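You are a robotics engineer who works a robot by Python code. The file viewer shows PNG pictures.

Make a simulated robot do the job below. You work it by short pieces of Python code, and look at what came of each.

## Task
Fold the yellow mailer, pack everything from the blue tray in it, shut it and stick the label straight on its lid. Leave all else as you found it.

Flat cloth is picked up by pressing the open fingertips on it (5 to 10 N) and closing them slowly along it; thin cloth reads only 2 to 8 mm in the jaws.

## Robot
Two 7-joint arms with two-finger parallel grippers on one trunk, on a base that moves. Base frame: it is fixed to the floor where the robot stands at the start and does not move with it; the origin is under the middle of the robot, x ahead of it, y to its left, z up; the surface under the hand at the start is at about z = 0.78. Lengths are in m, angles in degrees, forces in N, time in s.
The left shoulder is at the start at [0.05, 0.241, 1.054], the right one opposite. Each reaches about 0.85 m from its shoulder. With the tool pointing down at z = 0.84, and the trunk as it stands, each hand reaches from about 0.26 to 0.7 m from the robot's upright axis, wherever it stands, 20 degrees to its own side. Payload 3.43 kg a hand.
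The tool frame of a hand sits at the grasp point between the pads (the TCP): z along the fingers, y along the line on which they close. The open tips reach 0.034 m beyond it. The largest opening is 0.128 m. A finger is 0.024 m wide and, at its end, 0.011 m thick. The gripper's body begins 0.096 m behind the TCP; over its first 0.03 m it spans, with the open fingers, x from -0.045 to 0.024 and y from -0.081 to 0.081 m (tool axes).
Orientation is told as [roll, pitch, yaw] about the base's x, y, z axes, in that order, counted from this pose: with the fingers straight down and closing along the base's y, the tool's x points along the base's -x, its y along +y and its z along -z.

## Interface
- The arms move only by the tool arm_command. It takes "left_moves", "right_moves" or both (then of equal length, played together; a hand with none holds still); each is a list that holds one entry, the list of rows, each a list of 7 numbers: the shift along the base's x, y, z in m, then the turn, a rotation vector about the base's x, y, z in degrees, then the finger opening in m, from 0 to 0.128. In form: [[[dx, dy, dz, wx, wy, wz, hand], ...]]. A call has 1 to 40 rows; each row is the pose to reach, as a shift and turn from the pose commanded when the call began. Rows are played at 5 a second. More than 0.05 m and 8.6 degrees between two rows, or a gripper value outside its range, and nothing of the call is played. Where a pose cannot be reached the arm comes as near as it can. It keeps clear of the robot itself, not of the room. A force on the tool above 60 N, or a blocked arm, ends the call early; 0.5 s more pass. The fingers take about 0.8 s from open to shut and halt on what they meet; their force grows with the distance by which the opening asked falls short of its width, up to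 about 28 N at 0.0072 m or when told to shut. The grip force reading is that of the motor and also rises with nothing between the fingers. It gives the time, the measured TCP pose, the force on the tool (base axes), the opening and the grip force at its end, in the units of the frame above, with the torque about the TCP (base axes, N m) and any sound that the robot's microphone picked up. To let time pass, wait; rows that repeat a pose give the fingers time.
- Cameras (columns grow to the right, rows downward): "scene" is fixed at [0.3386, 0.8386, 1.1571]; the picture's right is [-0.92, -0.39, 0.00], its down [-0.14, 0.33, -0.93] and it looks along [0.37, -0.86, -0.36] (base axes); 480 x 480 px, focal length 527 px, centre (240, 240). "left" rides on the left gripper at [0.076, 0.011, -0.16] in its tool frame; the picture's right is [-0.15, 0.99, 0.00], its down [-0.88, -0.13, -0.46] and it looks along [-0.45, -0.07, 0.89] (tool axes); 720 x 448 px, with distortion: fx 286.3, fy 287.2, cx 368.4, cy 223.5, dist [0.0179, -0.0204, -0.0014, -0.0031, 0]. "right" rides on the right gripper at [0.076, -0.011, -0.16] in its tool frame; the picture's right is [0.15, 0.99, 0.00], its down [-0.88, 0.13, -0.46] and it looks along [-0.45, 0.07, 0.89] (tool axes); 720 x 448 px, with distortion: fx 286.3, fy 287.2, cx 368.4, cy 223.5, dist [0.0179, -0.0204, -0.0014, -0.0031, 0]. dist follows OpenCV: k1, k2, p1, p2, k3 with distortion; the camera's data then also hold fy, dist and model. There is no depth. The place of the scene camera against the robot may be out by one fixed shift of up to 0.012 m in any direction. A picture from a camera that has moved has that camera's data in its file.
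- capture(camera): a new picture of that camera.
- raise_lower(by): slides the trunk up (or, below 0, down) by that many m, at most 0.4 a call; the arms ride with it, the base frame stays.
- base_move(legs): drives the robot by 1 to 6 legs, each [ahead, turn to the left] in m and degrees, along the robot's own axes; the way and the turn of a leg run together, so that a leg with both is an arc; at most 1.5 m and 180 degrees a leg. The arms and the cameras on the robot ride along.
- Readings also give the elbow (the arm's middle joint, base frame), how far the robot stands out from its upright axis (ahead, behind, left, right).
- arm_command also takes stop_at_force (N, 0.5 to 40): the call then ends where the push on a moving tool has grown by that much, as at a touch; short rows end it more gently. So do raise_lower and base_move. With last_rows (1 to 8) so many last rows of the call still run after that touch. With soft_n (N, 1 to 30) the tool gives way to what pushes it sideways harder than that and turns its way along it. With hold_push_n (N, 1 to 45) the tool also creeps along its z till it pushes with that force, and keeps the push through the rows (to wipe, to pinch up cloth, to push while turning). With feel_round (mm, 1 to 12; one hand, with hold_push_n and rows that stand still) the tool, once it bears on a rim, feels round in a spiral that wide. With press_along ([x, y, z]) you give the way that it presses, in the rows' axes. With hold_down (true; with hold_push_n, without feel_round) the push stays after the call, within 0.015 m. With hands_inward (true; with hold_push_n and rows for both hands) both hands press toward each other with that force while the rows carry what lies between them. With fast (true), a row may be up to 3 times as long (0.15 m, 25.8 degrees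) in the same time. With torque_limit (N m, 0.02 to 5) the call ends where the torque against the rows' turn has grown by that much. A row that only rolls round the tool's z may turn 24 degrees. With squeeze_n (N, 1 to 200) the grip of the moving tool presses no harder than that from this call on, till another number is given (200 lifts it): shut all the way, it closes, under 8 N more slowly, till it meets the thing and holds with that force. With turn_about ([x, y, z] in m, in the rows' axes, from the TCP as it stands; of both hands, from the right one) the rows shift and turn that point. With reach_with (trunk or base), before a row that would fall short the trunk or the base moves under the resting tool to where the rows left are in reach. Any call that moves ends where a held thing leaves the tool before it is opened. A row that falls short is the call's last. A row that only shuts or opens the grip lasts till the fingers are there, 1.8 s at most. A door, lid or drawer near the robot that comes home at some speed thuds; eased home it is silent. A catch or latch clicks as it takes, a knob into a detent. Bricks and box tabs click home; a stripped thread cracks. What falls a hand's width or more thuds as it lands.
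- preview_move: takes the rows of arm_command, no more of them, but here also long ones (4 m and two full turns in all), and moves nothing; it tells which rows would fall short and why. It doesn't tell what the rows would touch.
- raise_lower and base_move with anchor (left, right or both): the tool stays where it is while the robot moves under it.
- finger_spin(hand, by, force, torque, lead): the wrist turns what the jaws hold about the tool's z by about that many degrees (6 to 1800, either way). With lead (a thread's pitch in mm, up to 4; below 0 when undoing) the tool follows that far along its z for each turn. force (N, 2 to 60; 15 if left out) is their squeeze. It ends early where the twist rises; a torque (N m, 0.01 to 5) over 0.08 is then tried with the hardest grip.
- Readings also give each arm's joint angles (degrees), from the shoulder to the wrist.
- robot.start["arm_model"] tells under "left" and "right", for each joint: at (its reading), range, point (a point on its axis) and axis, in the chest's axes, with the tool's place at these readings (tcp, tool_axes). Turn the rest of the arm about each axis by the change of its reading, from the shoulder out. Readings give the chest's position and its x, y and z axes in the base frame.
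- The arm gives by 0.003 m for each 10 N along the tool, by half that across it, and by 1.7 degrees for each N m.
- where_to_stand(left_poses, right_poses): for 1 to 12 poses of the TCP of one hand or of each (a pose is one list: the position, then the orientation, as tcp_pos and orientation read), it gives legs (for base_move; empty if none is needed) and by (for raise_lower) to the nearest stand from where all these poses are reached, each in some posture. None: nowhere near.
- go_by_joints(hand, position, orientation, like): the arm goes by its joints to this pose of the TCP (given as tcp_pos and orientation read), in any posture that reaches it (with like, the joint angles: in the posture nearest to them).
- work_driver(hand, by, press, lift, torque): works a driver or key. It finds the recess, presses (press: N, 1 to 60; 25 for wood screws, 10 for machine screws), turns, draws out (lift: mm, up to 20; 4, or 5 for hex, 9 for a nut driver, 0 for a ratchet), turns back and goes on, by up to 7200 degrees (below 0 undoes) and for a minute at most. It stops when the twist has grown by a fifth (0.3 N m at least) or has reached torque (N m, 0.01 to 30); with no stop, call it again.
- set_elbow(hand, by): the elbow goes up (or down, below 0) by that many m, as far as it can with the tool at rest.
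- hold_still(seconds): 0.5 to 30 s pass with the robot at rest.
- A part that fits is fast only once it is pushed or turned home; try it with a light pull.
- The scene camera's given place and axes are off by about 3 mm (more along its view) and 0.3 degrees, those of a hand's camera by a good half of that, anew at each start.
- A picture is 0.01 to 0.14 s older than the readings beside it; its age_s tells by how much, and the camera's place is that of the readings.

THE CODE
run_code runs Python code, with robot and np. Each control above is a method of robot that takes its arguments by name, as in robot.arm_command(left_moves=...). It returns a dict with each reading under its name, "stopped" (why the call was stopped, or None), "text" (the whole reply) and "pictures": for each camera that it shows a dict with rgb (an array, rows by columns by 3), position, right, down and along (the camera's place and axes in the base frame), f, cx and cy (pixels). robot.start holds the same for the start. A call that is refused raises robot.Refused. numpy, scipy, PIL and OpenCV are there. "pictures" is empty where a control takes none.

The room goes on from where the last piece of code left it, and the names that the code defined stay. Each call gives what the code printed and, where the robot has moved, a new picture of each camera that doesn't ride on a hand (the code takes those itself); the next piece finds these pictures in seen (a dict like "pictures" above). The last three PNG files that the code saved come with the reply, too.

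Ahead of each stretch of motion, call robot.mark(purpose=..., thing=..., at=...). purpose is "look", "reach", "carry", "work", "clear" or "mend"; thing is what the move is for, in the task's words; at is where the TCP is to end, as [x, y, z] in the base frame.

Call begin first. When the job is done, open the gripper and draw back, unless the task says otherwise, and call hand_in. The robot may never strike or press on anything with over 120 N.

Request:
begin()

```text
The code runs in /workdir/runs/start0.
time: 0.0
left_tcp_pos: [0.3951, 0.1938, 1.0063]
left_orientation: [0.0, 0.0, 0.1]
left_contact_force: [-0.9, -0.1, 0.9]
left_moment: [-0.02, -0.01, 0.01]
left_opening: 0.128
left_finger_force: 0.0
left_joint angles: [101.4, 43.3, -68.3, 107.0, -71.9, 115.2, -110.6]
left_elbow: [0.2832, 0.4407, 1.1112]
right_tcp_pos: [0.4272, -0.1085, 0.9894]
right_orientation: [0.1, 0.0, -0.1]
right_contact_force: [0.5, -0.3, -0.4]
right_moment: [0.0, 0.03, 0.02]
right_opening: 0.1279
right_finger_force: 0.0
right_joint angles: [96.5, 26.5, -66.6, 97.0, -80.2, 115.2, -106.1]
right_elbow: [0.3333, -0.3628, 1.0951]
trunk travel left (down, up): [-0.225, 0.176]
robot x, y, heading: [0.0009, 0.0014, 0.2]
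stands out: [0.472, 0.28, 0.509, 0.431]
chest position: [0.0006, -0.0009, 1.0537]
chest axes: [[1.0, 0.0, 0.0], [0.0, 1.0, 0.0], [0.0, 0.0, 1.0]]
at 0 s; pictures: scene
```

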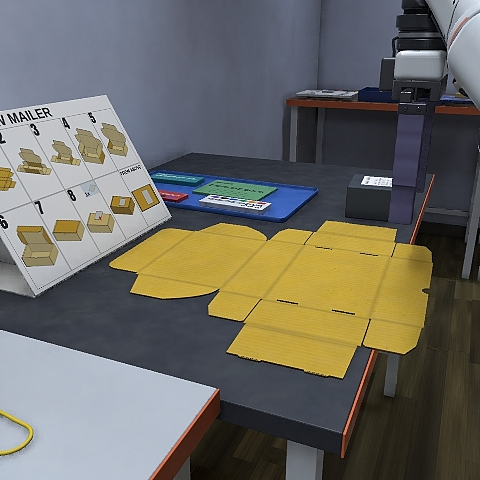

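```python
from PIL import Image
import cv2, json
print(robot.start.keys())
P={}
for c in ['scene','left','right']:
    r=robot.capture(camera=c)
    p=r['pictures'][c]; P[c]=p
    print(c,{k:v for k,v in p.items() if k!='rgb'})
    im=Image.fromarray(p['rgb']); im=im.resize((im.width*2,im.height*2),Image.LANCZOS); im.save(f'{c}0.png')
print(robot.start['arm_model'])
print(r['text'])
```

```text
dict_keys(['stopped', 'text', 'time', 'left_tcp_pos', 'left_orientation', 'left_contact_force', 'left_moment', 'left_opening', 'left_finger_force', 'left_joint angles', 'left_elbow', 'right_tcp_pos', 'right_orientation', 'right_contact_force', 'right_moment', 'right_opening', 'right_finger_force', 'right_joint angles', 'right_elbow', 'trunk travel left (down, up)', 'robot x, y, heading', 'stands out', 'chest position', 'chest axes', 'pictures', 'arm_model'])
scene {'position': array([0.3386, 0.8386, 1.1571]), 'right': array([-0.92  , -0.3919,  0.    ]), 'down': array([-0.1405,  0.3298, -0.9335]), 'along': array([ 0.3659, -0.8588, -0.3585]), 'f': 527.1, 'cx': 240.0, 'cy': 240.0, 'age_s': 0.053}
left {'position': array([0.32  , 0.2067, 1.1653]), 'right': array([ 1.452e-01,  9.894e-01, -3.000e-04]), 'down': array([ 0.8801, -0.1291,  0.4568]), 'along': array([ 0.4519, -0.0666, -0.8896]), 'f': 286.3, 'cx': 368.4, 'cy': 223.5, 'fy': 287.2, 'dist': array([ 0.0179, -0.0204, -0.0014, -0.0031,  0.    ]), 'model': 'radial', 'age_s': 0.034}
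right {'position': array([ 0.3509, -0.1196,  1.1478]), 'right': array([-1.477e-01,  9.890e-01,  8.000e-04]), 'down': array([0.88  , 0.131 , 0.4566]), 'along': array([ 0.4515,  0.0681, -0.8896]), 'f': 286.3, 'cx': 368.4, 'cy': 223.5, 'fy': 287.2, 'dist': array([ 0.0179, -0.0204, -0.0014, -0.0031,  0.    ]), 'model': 'radial', 'age_s': 0.032}
{'left': {'at': [101.43, 43.28, -68.27, 106.97, -71.95, 115.16, -110.57], 'range': [[-66.0, 170.0], [-23.0, 147.0], [-147.0, 147.0], [2.0, 144.0], [-164.0, 164.0], [-115.0, 115.0], [-172.0, 172.0]], 'point': [[0.05, 0.1768, 0.0], [0.05, 0.2412, 0.0], [0.1164, 0.3049, 0.0134], [0.2822, 0.4402, 0.0545], [0.3297, 0.368, 0.101], [0.3946, 0.1952, 0.1879], [0.3947, 0.1952, 0.1329]], 'axis': [[0.0, -1.0, 0.0], [-0.1982, 0.0, 0.9802], [-0.7136, -0.6856, -0.1443], [0.4329, -0.2695, -0.8602], [-0.3185, 0.847, -0.4257], [0.9359, 0.3522, 0.0005], [-0.0007, 0.0004, 1.0]], 'slides': [False, False, False, False, False, False, False], 'tcp': [0.3948, 0.1951, -0.0481], 'tool_axes': [[-1.0, -0.0009, -0.0007], [-0.0009, 1.0, -0.0004], [0.0007, -0.0004, -1.0]]}, 'right': {'at': [96.47, 26.49, -66.6, 97.01, -80.21, 115.16, -106.09], 'range': [[-66.0, 170.0], [-23.0, 147.0], [-147.0, 147.0], [2.0, 144.0], [-164.0, 164.0], [-115.0, 115.0], [-172.0, 172.0]], 'point': [[0.05, -0.1767, 0.0], [0.05, -0.2411, 0.0], [0.1327, -0.2826, 0.0094], [0.3329, -0.363, 0.0401], [0.3755, -0.2864, 0.084], [0.4267, -0.109, 0.1707], [0.4267, -0.109, 0.1157]], 'axis': [[0.0, -1.0, 0.0], [0.1127, 0.0, -0.9936], [0.8893, -0.4461, 0.1008], [-0.2794, -0.3554, 0.892], [0.2508, 0.8697, 0.4251], [-0.9608, 0.2771, 0.0001], [-0.0001, 0.0, -1.0]], 'slides': [False, False, False, False, False, False, False], 'tcp': [0.4267, -0.109, -0.0653], 'tool_axes': [[-1.0, -0.0001, 0.0001], [-0.0001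, 1.0, 0.0], [-0.0001, 0.0, -1.0]]}}
taken
at 0 s; pictures: scene0.png, left0.png, right0.png
```

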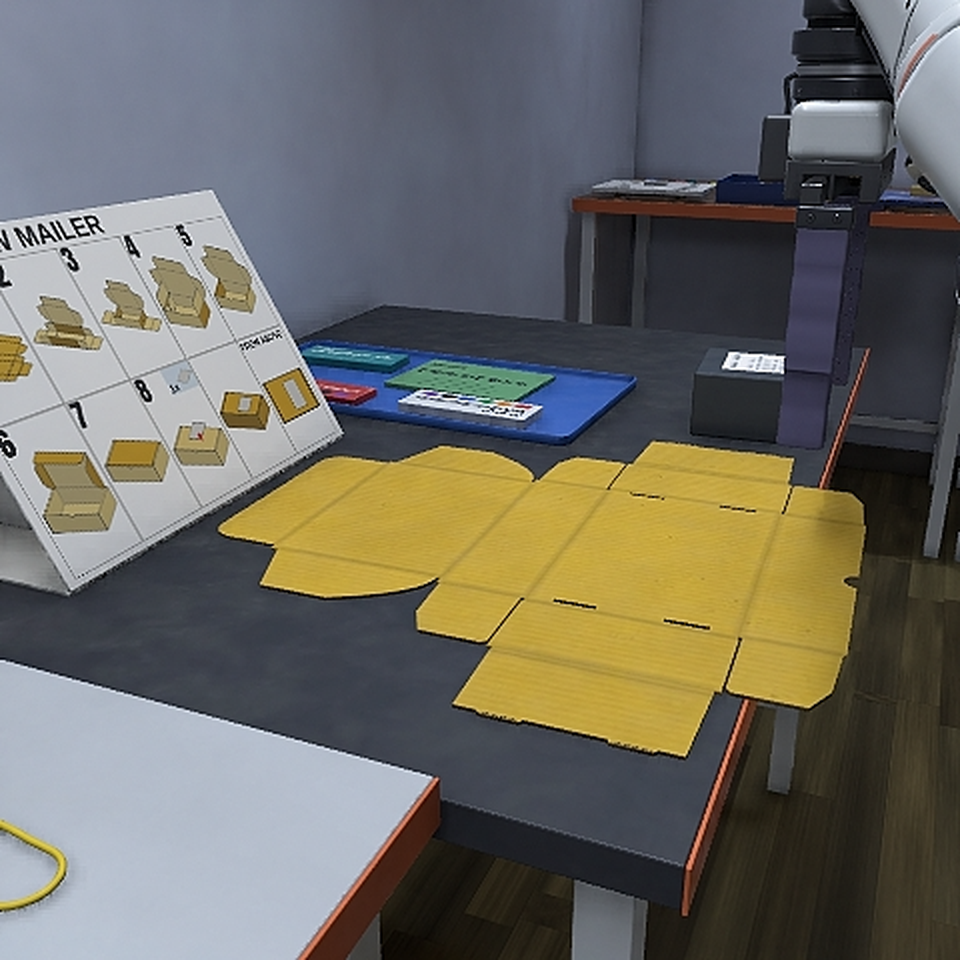

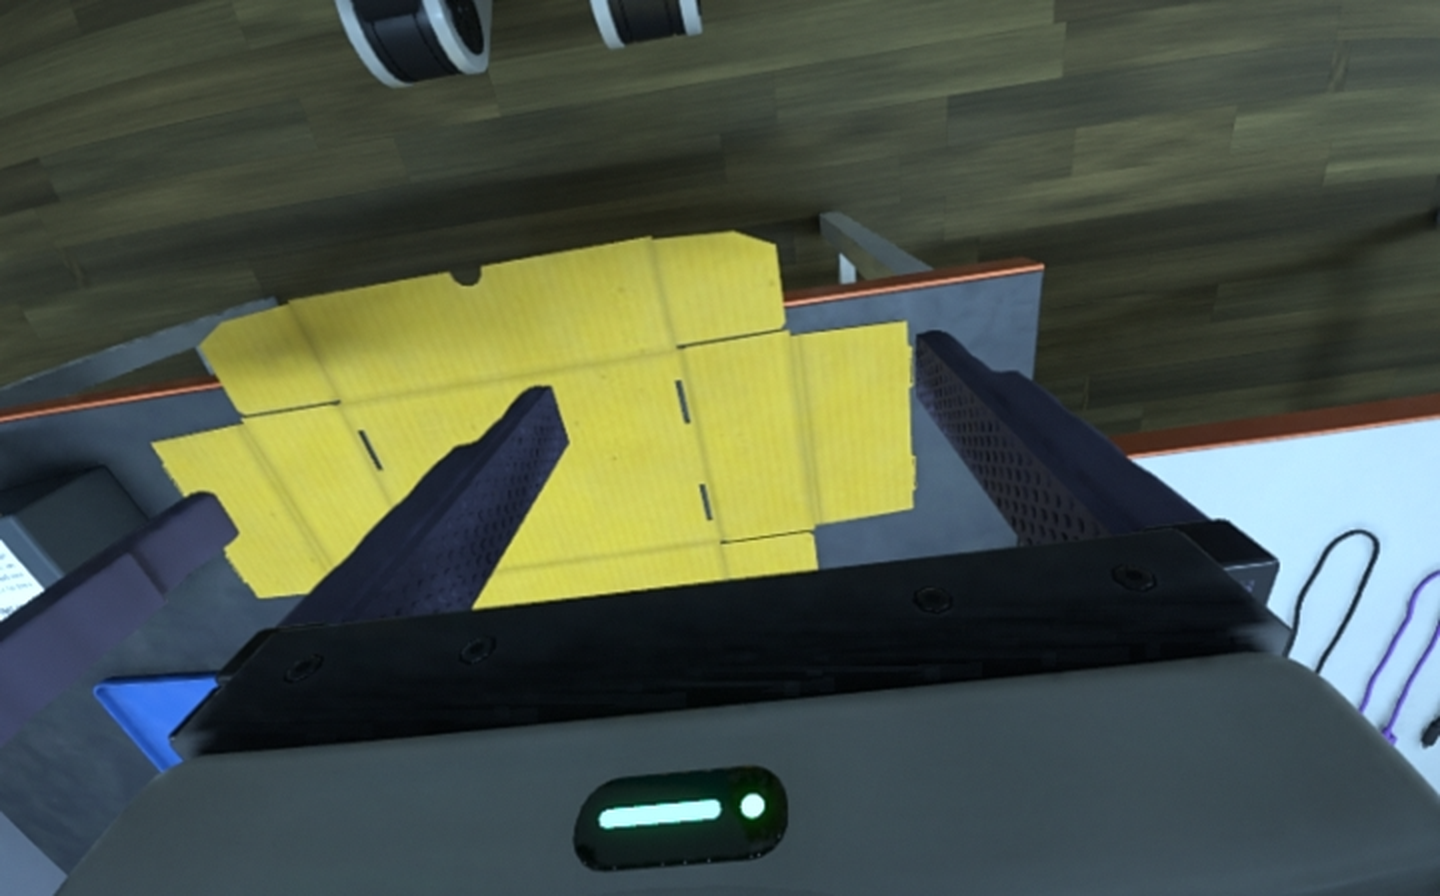

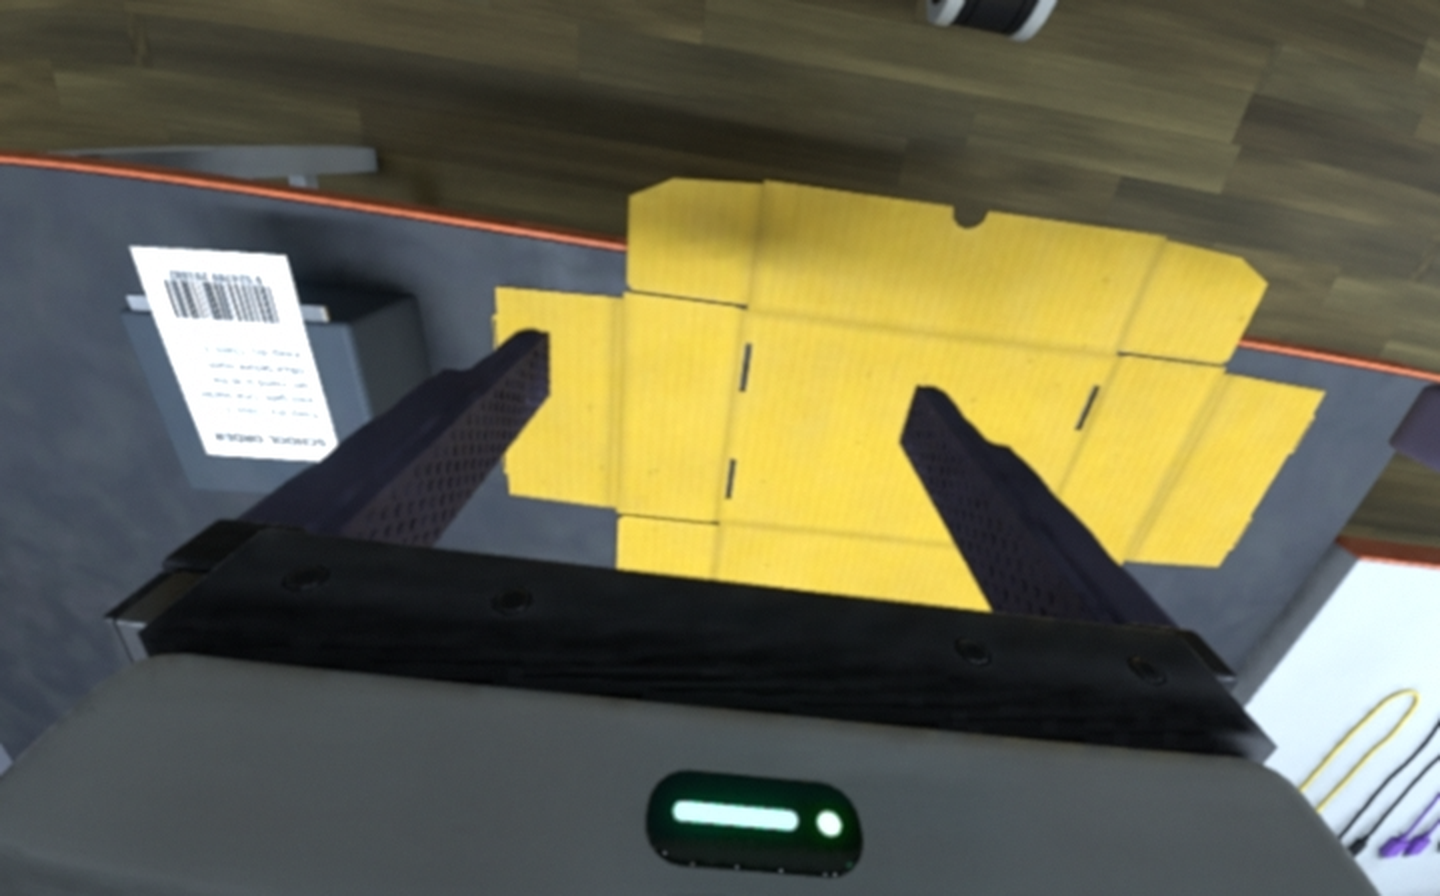

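```python
def proj(p,X):
    X=np.asarray(X,float); d=X-p['position']
    z=d@p['along']; x=d@p['right']/z; y=d@p['down']/z
    if 'dist' in p:
        k1,k2,p1,p2,k3=p['dist']; r2=x*x+y*y
        f=1+k1*r2+k2*r2*r2+k3*r2**3
        x,y=x*f+2*p1*x*y+p2*(r2+2*x*x), y*f+p1*(r2+2*y*y)+2*p2*x*y
    return np.stack([p['cx']+p['f']*x,p['cy']+p.get('fy',p['f'])*y],-1)
def ray(p,uv):
    u,v=uv
    if 'dist' in p:
        K=np.array([[p['f'],0,p['cx']],[0,p['fy'],p['cy']],[0,0,1]])
        x,y=cv2.undistortPointsIter(np.array([[[u,v]]],float),K,np.array(p['dist']),None,None,(3,100,1e-9))[0,0]
    else: x=(u-p['cx'])/p['f']; y=(v-p['cy'])/p['f']
    d=p['along']+x*p['right']+y*p['down']; return d/np.linalg.norm(d)
def onz(p,uv,z):
    d=ray(p,uv); return p['position']+d*(z-p['position'][2])/d[2]
def tri(obs):
    A=np.zeros((3,3));b=np.zeros(3)
    for p,uv in obs:
        d=ray(p,uv);M=np.eye(3)-np.outer(d,d);A+=M;b+=M@p['position']
    X=np.linalg.solve(A,b); return X,[np.round(proj(p,X)-uv,1) for p,uv in obs]
from PIL import ImageDraw
def top(p,z,xr,yr,s=1500,grid=0.05,name=None):
    xs=np.arange(xr[1],xr[0],-1/s); ys=np.arange(yr[1],yr[0],-1/s)
    Y,X=np.meshgrid(ys,xs); W=np.stack([X,Y,np.full_like(X,z)],-1)
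    uv=proj(p,W).astype(np.float32)
    im=cv2.remap(p['rgb'],uv[...,0],uv[...,1],cv2.INTER_CUBIC)
    im=Image.fromarray(im); d=ImageDraw.Draw(im,'RGBA')
    if grid:
        for x in np.arange(np.ceil(xr[0]/grid)*grid,xr[1],grid):
            v=(xr[1]-x)*s; d.line([(0,v),(im.width,v)],fill=(255,255,255,70)); d.text((2,v),f'{x:.2f}',fill=(255,0,0))
        for y in np.arange(np.ceil(yr[0]/grid)*grid,yr[1],grid):
            u=(yr[1]-y)*s; d.line([(u,0),(u,im.height)],fill=(255,255,255,70)); d.text((u,2),f'{y:.2f}',fill=(255,0,0))
    if name: im.save(name)
    return im
def crop(p,box,k,name):
    im=Image.fromarray(p['rgb']).crop(box); im=im.resize((int(im.width*k),int(im.height*k)),Image.LANCZOS); im.save(name)
def avg(c,n=6):
    ps=[robot.capture(camera=c)['pictures'][c] for i in range(n)]
    p=dict(ps[-1]); p['rgb']=np.mean([q['rgb'].astype(float) for q in ps],0).round().astype(np.uint8); return p
for c in P: P[c]=avg(c)
P0=dict(P)
crop(P['scene'],(0,90,180,300),6,'a.png')
top(P['scene'],0.782,(0.25,1.0),(-0.6,0.45),1300,name='b.png')
top(P['right'],0.782,(0.25,0.65),(-0.5,0.45),1500,name='c.png')
```

```text
at 0 s; pictures: a.png, b.png, c.png
```

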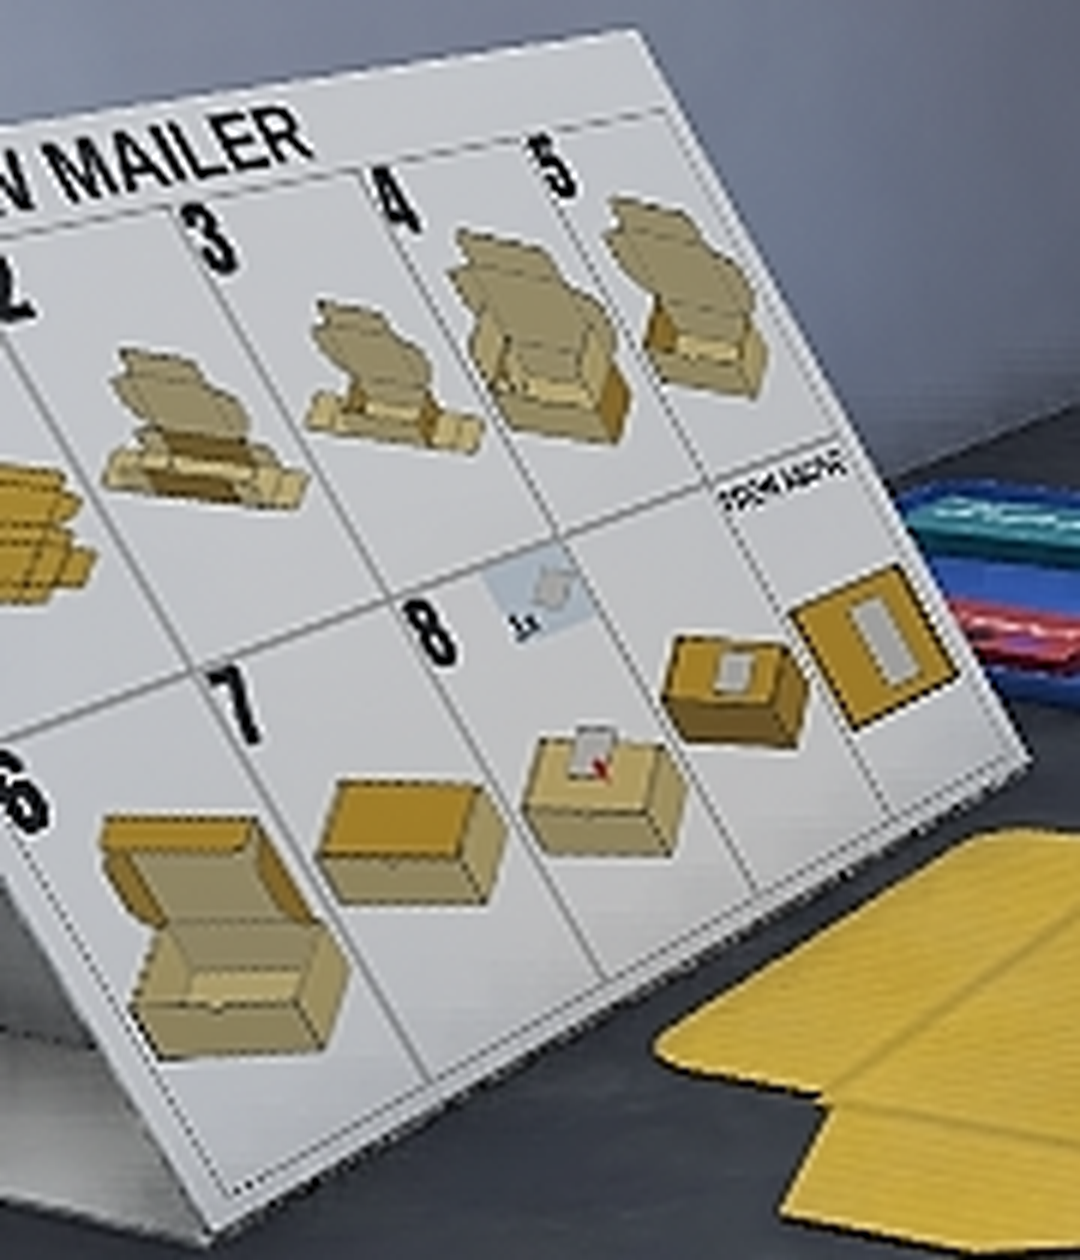

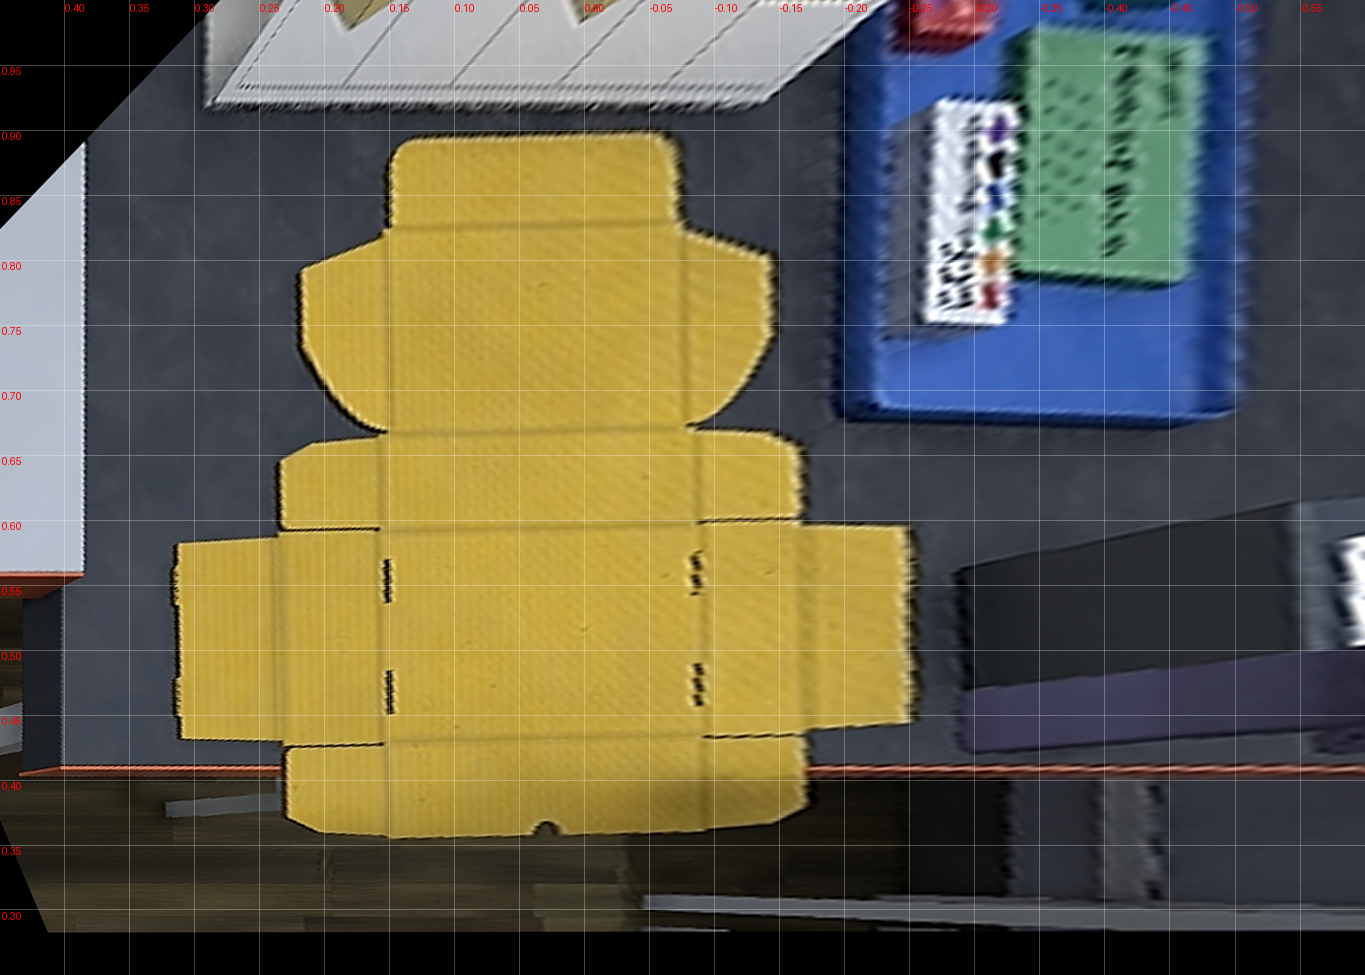

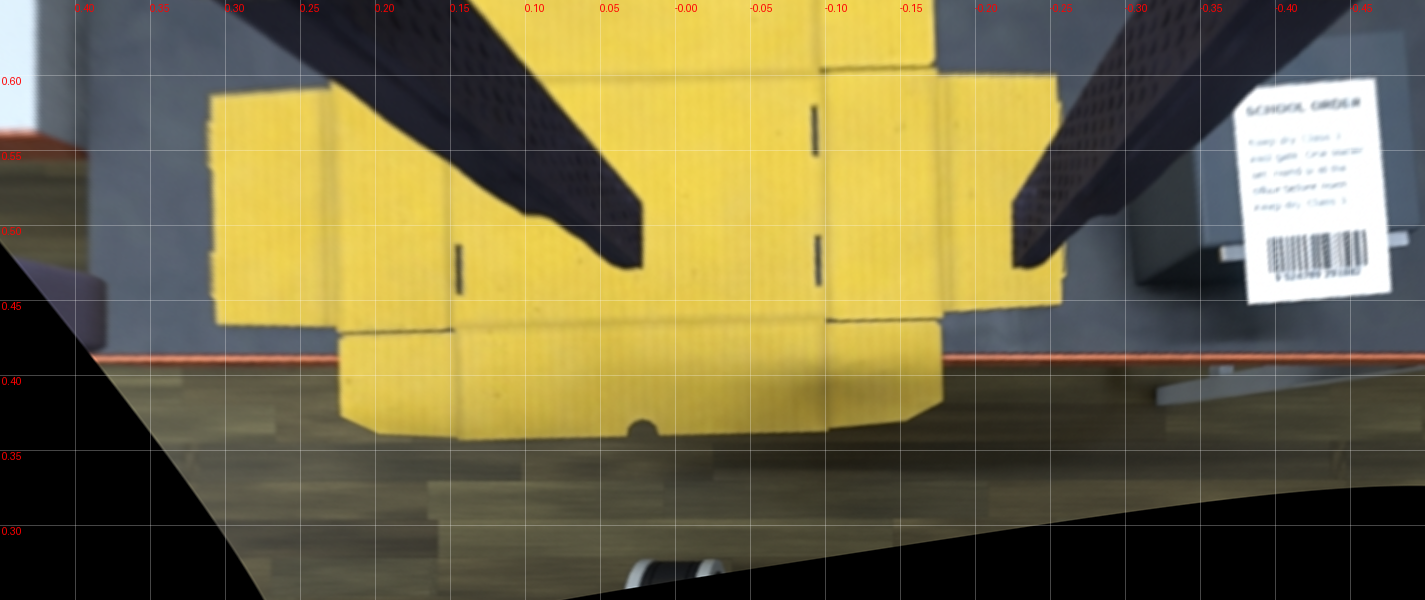

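```python
top(P['left'],0.782,(0.33,0.65),(-0.3,0.42),2200,name='a.png')
top(P['right'],0.782,(0.33,0.65),(-0.3,0.42),2200,name='b.png')
crop(P['scene'],(140,150,330,235),8,'c.png')
```

```text
at 0 s; pictures: a.png, b.png, c.png
```

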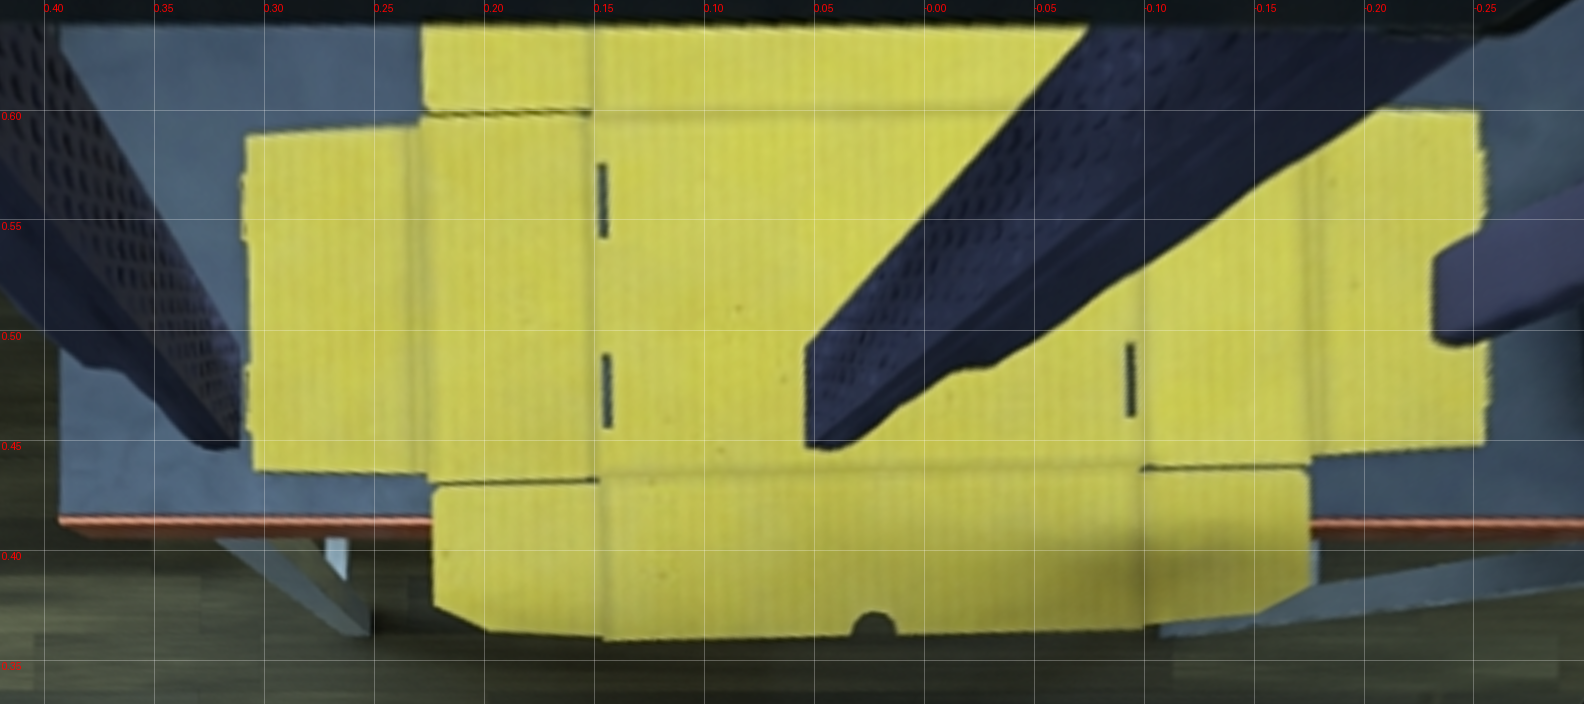

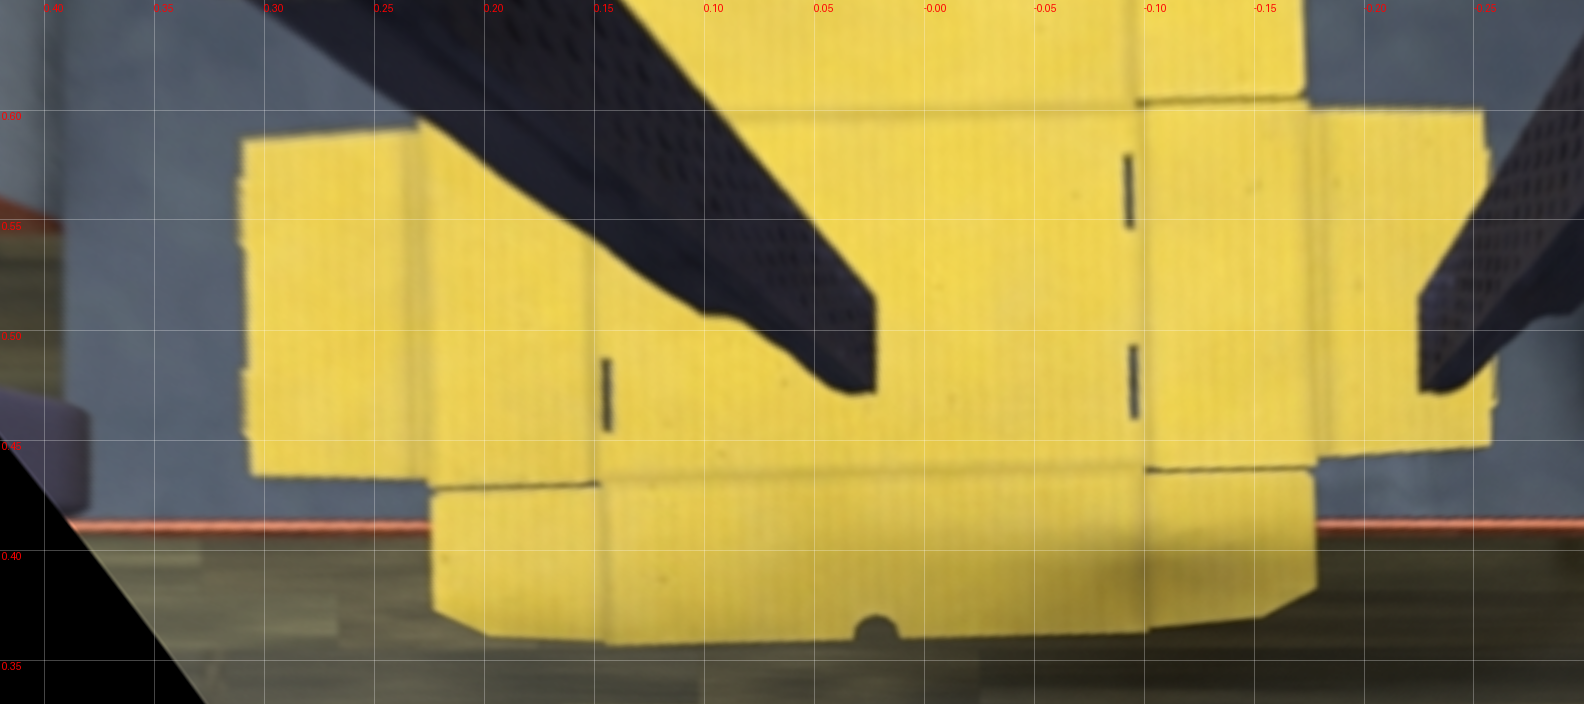

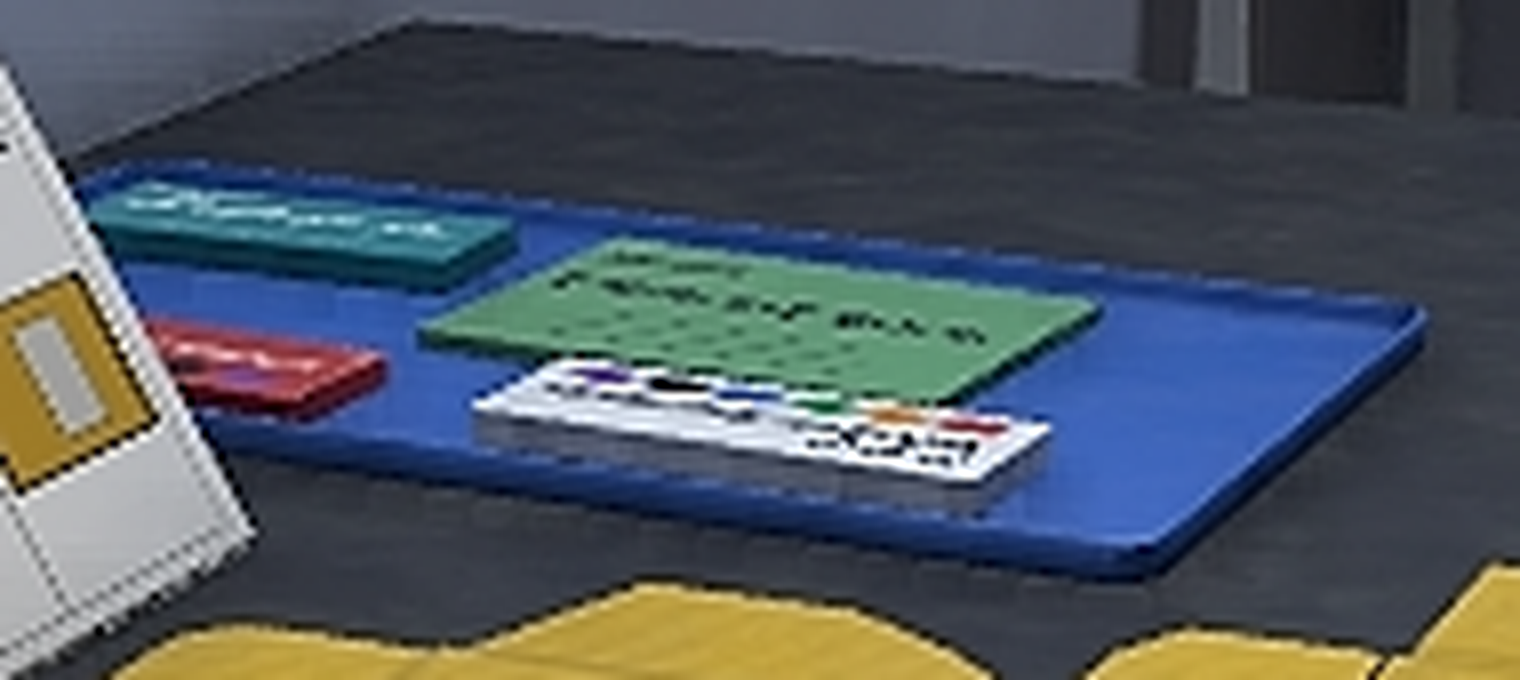

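```python
from scipy.spatial.transform import Rotation as Rot, Slerp
def frtop(uv,xr=(0.33,0.65),yr=(-0.3,0.42),s=2200,z=0.782): return np.array([xr[1]-uv[1]/s,yr[1]-uv[0]/s,z])
pairs={'slotLn':((607,391),(607,395)),'slotRn':((1131,380),(1134,382)),'Linner_n':((253,470),(251,475)),'Linner_f':((246,136),(242,140)),'Rinner_n':((1485,445),(1491,446)),'Rinner_f':((1479,111),(1484,110)),'frontL':((603,641),(606,645)),'frontR':((1144,629),(1148,633)),'slitL':((599,480),(599,485)),'slitR':((1141,469),(1146,470))}
for k,(a,b) in pairs.items():
    X,e=tri([(P['left'],proj(P['left'],frtop(a))),(P['right'],proj(P['right'],frtop(b)))]); print(k,X.round(4),e)
print('wheel',onz(P['left'],(215,40),0.08),onz(P['left'],(325,22),0.08))
# finger close-ups
crop(P['left'],(200,170,320,290),7,'a.png')
crop(P['right'],(200,145,320,265),7,'b.png')
crop(P['scene'],(330,0,480,240),5,'c.png')
```

```text
slotLn [0.4712 0.1441 0.7823] [array([-0.1, -0.6]), array([-0.1,  0.6])]
slotRn [ 0.4775 -0.0953  0.7803] [array([-0.1, -0.3]), array([-0. ,  0.4])]
Linner_n [0.4347 0.3044 0.7837] [array([-0.1, -0.8]), array([-0.1,  0.7])]
Linner_f [0.5854 0.3073 0.7847] [array([-0.1, -0.4]), array([0. , 0.4])]
Rinner_n [ 0.4485 -0.259   0.7786] [array([-0.1, -0.2]), array([-0. ,  0.3])]
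Rinner_f [ 0.6017 -0.2555  0.7794] [array([0. , 0.1]), array([-0. , -0.1])]
frontL [0.3578 0.1456 0.7807] [array([-0.2, -0.8]), array([-0.2,  0.8])]
frontR [ 0.3633 -0.1016  0.78  ] [array([-0.4, -0.7]), array([-0.1,  1. ])]
slitL [0.4306 0.1477 0.7824] [array([-0.2, -0.8]), array([-0.2,  0.8])]
slitR [ 0.4373 -0.1008  0.7793] [array([-0.1, -0.2]), array([-0. ,  0.3])]
wheel [ 0.15228294 -0.26184199  0.08      ] [0.15599577 0.0951166  0.08      ]
at 0 s; pictures: a.png, b.png, c.png
```

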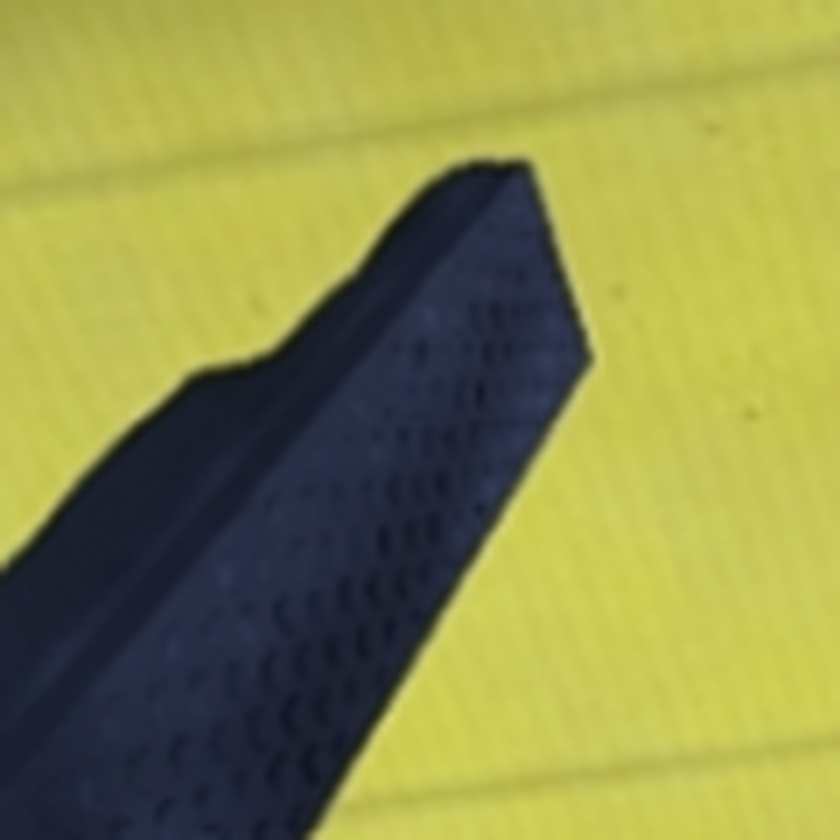

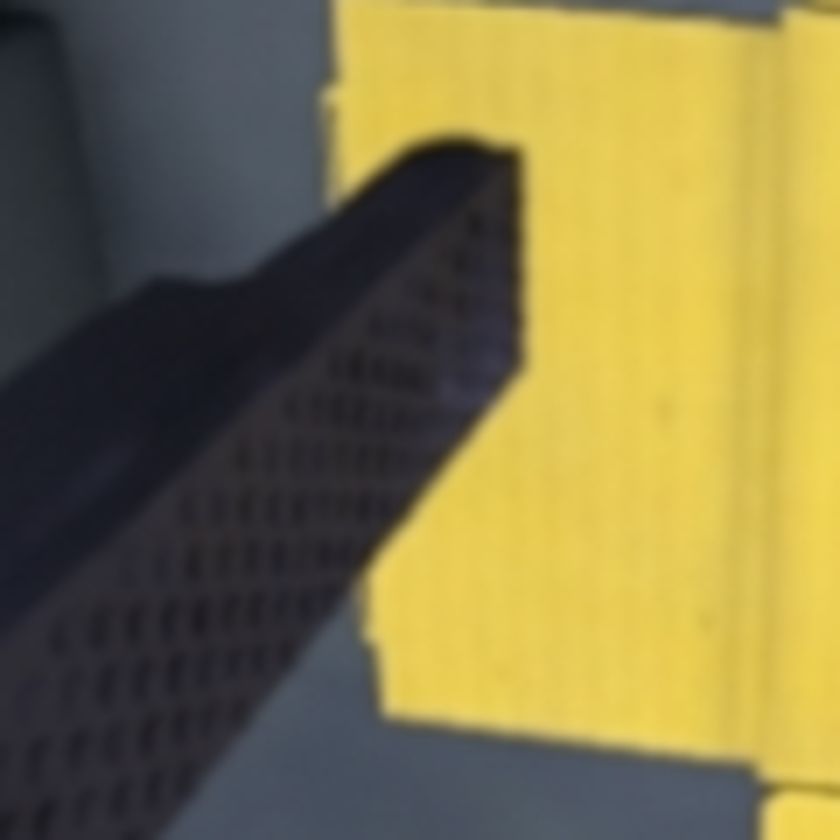

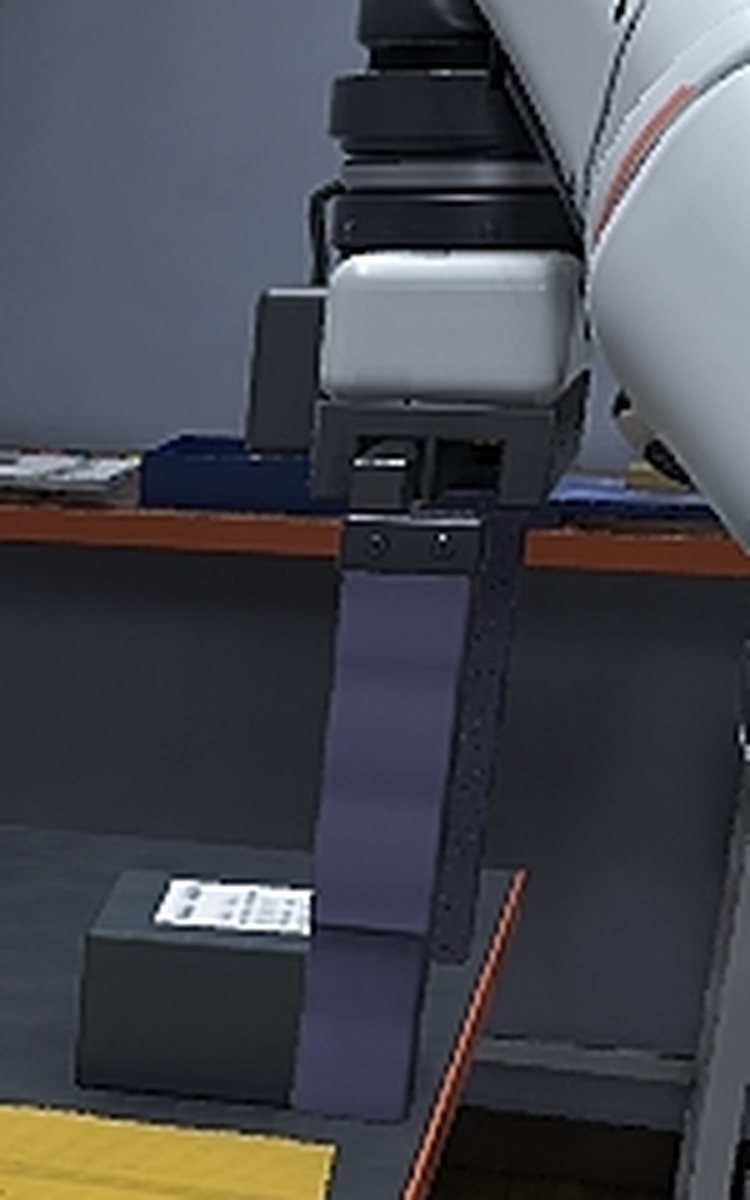

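```python
R0=np.diag([-1.,1,-1])
def ori2R(o): return Rot.from_euler('xyz',o,degrees=True).as_matrix()@R0
def R2ori(R): return Rot.from_matrix(R@R0).as_euler('xyz',degrees=True)
def Rx(a): return Rot.from_euler('x',a,degrees=True).as_matrix()
def Ry(a): return Rot.from_euler('y',a,degrees=True).as_matrix()
def Rz(a): return Rot.from_euler('z',a,degrees=True).as_matrix()
S=robot.start
# finger profile in tool frame
p=P['right']; T=np.array(S['right_tcp_pos']); R=ori2R(S['right_orientation'])
s=8000
ys=np.arange(-0.11,-0.05,1/s); zs=np.arange(-0.08,0.045,1/s)
Y,Z=np.meshgrid(ys,zs); W=T+np.stack([np.full_like(Y,0.012),Y,Z],-1)@R.T
uv=proj(p,W).astype(np.float32); im=cv2.remap(p['rgb'],uv[...,0],uv[...,1],cv2.INTER_CUBIC)
im=(255*(im/255.)**0.6).astype(np.uint8)
im=Image.fromarray(im); d=ImageDraw.Draw(im,'RGBA')
for y in np.arange(-0.104,-0.05,0.01): d.line([((y+0.11)*s,0),((y+0.11)*s,1000)],fill=(255,0,0,90)); d.text(((y+0.11)*s,2),f'{y+0.064:.3f}',fill=(255,0,0))
for z in np.arange(-0.076,0.045,0.01): d.line([(0,(z+0.08)*s),(500,(z+0.08)*s)],fill=(255,0,0,90)); d.text((2,(z+0.08)*s),f'{z:.3f}',fill=(255,0,0))
im.save('a.png')
AM=S['arm_model']
def fk(h,q,full=False):
    m=AM[h]; Rr=np.eye(3); t=np.zeros(3); pts=[];axs=[]
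    for i in range(7):
        a=np.array(m['axis'][i]); a=a/np.linalg.norm(a); pt=np.array(m['point'][i])
        pts.append(Rr@pt+t); axs.append(Rr@a)
        Q=Rot.from_rotvec(a*np.radians(q[i]-m['at'][i])).as_matrix()
        t=t+Rr@(pt-Q@pt); Rr=Rr@Q
    pos=Rr@np.array(m['tcp'])+t; Rt=Rr@np.array(m['tool_axes']).T
    return (pos,Rt,np.array(pts),np.array(axs)) if full else (pos,Rt)
print(fk('left',S['left_joint angles']))
for o,pp in [([0,-45,0],[0.36,0.05,0.785]),([0,-60,0],[0.36,0.05,0.785]),([0,-90,0],[0.37,0.05,0.785]),([0,0,0],[0.64,0.18,0.815])]:
    dR=Rot.from_matrix(ori2R(o)@ori2R(S['left_orientation']).T).as_rotvec(degrees=True)
    r=robot.preview_move(left_moves=[[list(np.array(pp)-S['left_tcp_pos'])+list(dR)+[0.0]]]); print(o,pp,r['text'])
print(r.keys())
print(ori2R([0,-45,0]))
```

```text
(array([ 0.39444826,  0.19531986, -0.04845772]), array([[-1.00000012e+00,  2.79014345e-05, -1.02658986e-03],
       [ 2.76610789e-05,  1.00000036e+00,  5.06440482e-04],
       [ 1.02624434e-03,  5.07042187e-04, -9.99999670e-01]]))
[0, -45, 0] [0.36, 0.05, 0.785] every row is in reach
[0, -60, 0] [0.36, 0.05, 0.785] left hand would fall short: row 1 (row 1: joint 4 at its end (1 is at the shoulder); short by 0.104 m and 23.0 degrees; the last pose is in reach with the trunk moved by 0.15 m; with reach_with the robot looks for a place from which the rows are in reach)
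[0, -90, 0] [0.37, 0.05, 0.785] left hand would fall short: row 1 (row 1: joint 4 at its end (1 is at the shoulder); short by 0.158 m and 54.0 degrees; no clear posture reaches the last pose from here; it does with the base -0.1 m ahead and 0.0 to the left; it does with the tool turned by [0.0, 0.0, -30.0] degrees about the base axes; with reach_with the robot looks for a place from which the rows are in reach)
[0, 0, 0] [0.64, 0.18, 0.815] every row is in reach
dict_keys(['stopped', 'text', 'every row is in reach', 'pictures'])
[[-0.70710678  0.          0.70710678]
 [ 0.          1.          0.        ]
 [-0.70710678  0.         -0.70710678]]
at 0 s; pictures: scene, a.png
```

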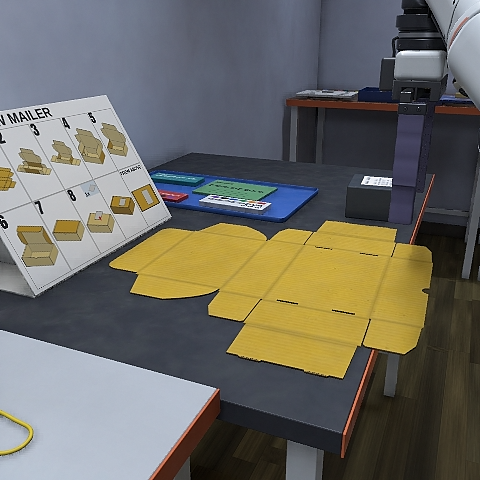

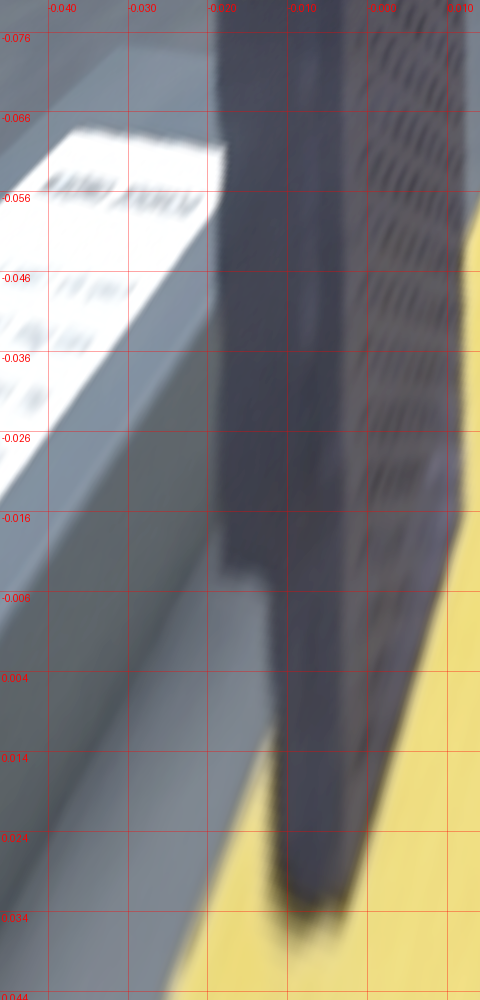

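```python
from scipy.interpolate import PchipInterpolator
CMD={h:[np.array(S[h+'_tcp_pos']),ori2R(S[h+'_orientation']),0.128] for h in('left','right')}
LAST={'r':S}
BO=np.array([0.5175,0.026,0.782]); BY=1.3
def B(X,Y,Z=0): return BO+Rz(BY)@np.array([X,Y,Z])
def toB(p): return Rz(BY).T@(np.array(p)-BO)
def BR(roll=0,pitch=0,yaw=0): return Rz(BY)@ori2R([roll,pitch,yaw])
def at(pt,R,off=(0,0,0.034),g=0.0): return (np.array(pt)-R@np.array(off),R,g)   # tool point `off` placed at pt
def ang(Ra,Rb): return np.degrees(Rot.from_matrix(Ra@Rb.T).magnitude())
def path(start,wps,v=0.04,w=7.5,n=None,ease=True,lin=False):
    """rows (absolute poses) through waypoints; a waypoint may carry a 4th entry: speed (m per row) of the leg to it"""
    pts=[tuple(start)]+list(wps); t=[0]
    for a,b in zip(pts[:-1],pts[1:]):
        vv=b[3] if len(b)>3 else v
        t.append(t[-1]+max(np.linalg.norm(b[0]-a[0])/vv,ang(a[1],b[1])/w,abs(a[2]-b[2])/0.035,0.05))
    t=np.array(t); Pp=np.array([p[0] for p in pts]); G=np.array([p[2] for p in pts])
    f=(lambda s:np.array([np.interp(s,t,Pp[:,i]) for i in range(3)])) if (lin or len(pts)<3) else PchipInterpolator(t,Pp)
    sl=Slerp(t,Rot.from_matrix([p[1] for p in pts]))
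    N=n or int(np.ceil(t[-1]))+(1 if ease else 0)
    while True:
        wt=np.ones(N)
        if ease and N>2: wt[0]=wt[-1]=0.5
        ss=np.minimum(np.cumsum(wt)/wt.sum()*t[-1],t[-1])
        out=[(np.array(f(s)),sl(s).as_matrix(),float(np.interp(s,t,G))) for s in ss]
        q=[tuple(start)]+out
        if all(np.linalg.norm(b[0]-a[0])<0.0495 and ang(a[1],b[1])<8.5 for a,b in zip(q[:-1],q[1:])): return out
        N+=1
def rel(h,poses,base=None):
    p0,R_,_=base or CMD[h]
    return [[float(x) for x in list(p-p0)+list(Rot.from_matrix(R@R_.T).as_rotvec(degrees=True))]+[float(np.clip(g,0,0.128))] for p,R,g in poses]
def meas(h,r=None):
    r=r or LAST['r']; return np.array(r[h+'_tcp_pos']),ori2R(r[h+'_orientation'])
def tip(h,off=(0,0,0.034)):
    p,R=meas(h); return p+R@np.array(off)
def show(r,hs=('left','right')):
    print('t',r['time'],'stopped:',r['stopped'])
    for h in hs: print(' ',h,r[h+'_tcp_pos'],r[h+'_orientation'],'F',r[h+'_contact_force'],'M',r[h+'_moment'],'open',r[h+'_opening'],r[h+'_finger_force'],'q',np.round(r[h+'_joint angles']).astype(int).tolist())
    known=('time','left_','right_','trunk','robot x','stands','chest')
    for l in r['text'].split('\n'):
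        if not l.startswith(known): print('  >',l)
def mkargs(L,Rr):
    if L and Rr:
        n=max(len(L),len(Rr)); L=L+[L[-1]]*(n-len(L)); Rr=Rr+[Rr[-1]]*(n-len(Rr))
    return L,Rr
def resync(h,r):
    p,R=meas(h,r); F=np.array(r[h+'_contact_force']); z=R[:,2]
    Fz=(F@z)*z
    d=0.0003*Fz+0.00015*(F-Fz) if np.linalg.norm(F)>2.5 else 0
    CMD[h]=[p-d,R,CMD[h][2]]
def play(L=None,Rr=None,quiet=False,**kw):
    L,Rr=mkargs(L,Rr); n=len(L or Rr)
    for i in range(0,n,40):
        a={}
        if L: a['left_moves']=[rel('left',L[i:i+40])]
        if Rr: a['right_moves']=[rel('right',Rr[i:i+40])]
        r=robot.arm_command(**a,**kw); LAST['r']=r
        for h,Q in(('left',L),('right',Rr)):
            if Q:
                CMD[h]=list(Q[i:i+40][-1][:3])
                if r['stopped'] or 'hold_push_n' in kw or 'soft_n' in kw: resync(h,r)
        if r['stopped']: break
    if not quiet: show(r,[h for h,Q in(('left',L),('right',Rr)) if Q])
    return r
def prev(L=None,Rr=None):
    L,Rr=mkargs(L,Rr); n=len(L or Rr); idx=list(range(n)) if n<=40 else [int(round(x)) for x in np.linspace(0,n-1,40)]
    a={}
    if L: a['left_moves']=[rel('left',[L[i] for i in idx])]
    if Rr: a['right_moves']=[rel('right',[Rr[i] for i in idx])]
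    print(n,'rows:',robot.preview_move(**a)['text'])
def snap(*cs,k=2,n=3):
    for c in cs:
        P[c]=avg(c,n); im=Image.fromarray(P[c]['rgb']); im.resize((im.width*k,im.height*k),Image.LANCZOS).save(c+'.png')
HX=0.0815; EY=0.122
Rf=BR(0,-45,0); Cc=(-0.012,0,0.034)
def fw(a,h,Y=0.085): return at(B(-HX-a,Y,h),Rf,Cc,0.0)
L1=path(CMD['left'],[fw(0.115,0.06),fw(0.10,0.012)])
R1=path(CMD['right'],[at(B(0,-0.09,0.04),BR(),g=0.128),at(B(0,-0.09,0.006),BR(),g=0.128)+(0.02,)],n=len(L1))
arc=[fw(0.058*np.cos(np.radians(a)),0.058*np.sin(np.radians(a)))+(0.011,) for a in range(-15,116,10)]
L2=path(L1[-1],[fw(0.078,-0.013)+(0.02,),fw(0.060,-0.026)+(0.015,)]+arc)
prev(L1,R1); prev(L1+L2,R1)
```

```text
9 rows: left hand would fall short: row 4, 5, 6, 7, 8, 9 (row 4: joint 4 at its end (1 is at the shoulder); short by 0.005 m and 1.0 degrees; no clear posture reaches the last pose from here; it does with the base -0.1 m ahead and 0.0 to the left; it does with the tool turned by [-1.0, 30.0, 0.0] degrees about the base axes; with reach_with the robot looks for a place from which the rows are in reach)
27 rows: left hand would fall short: row 4, 5, 6, 7, 8, 9, 10, 11, 12, 13, 14, 15, 16, 17, 18, 19, 20, 21, 22, 23 (row 4: joint 4 at its end (1 is at the shoulder); short by 0.005 m and 1.0 degrees; another posture of the arm reaches the last pose; with reach_with the robot looks for a place from which the rows are in reach)
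at 0 s; pictures: scene
```

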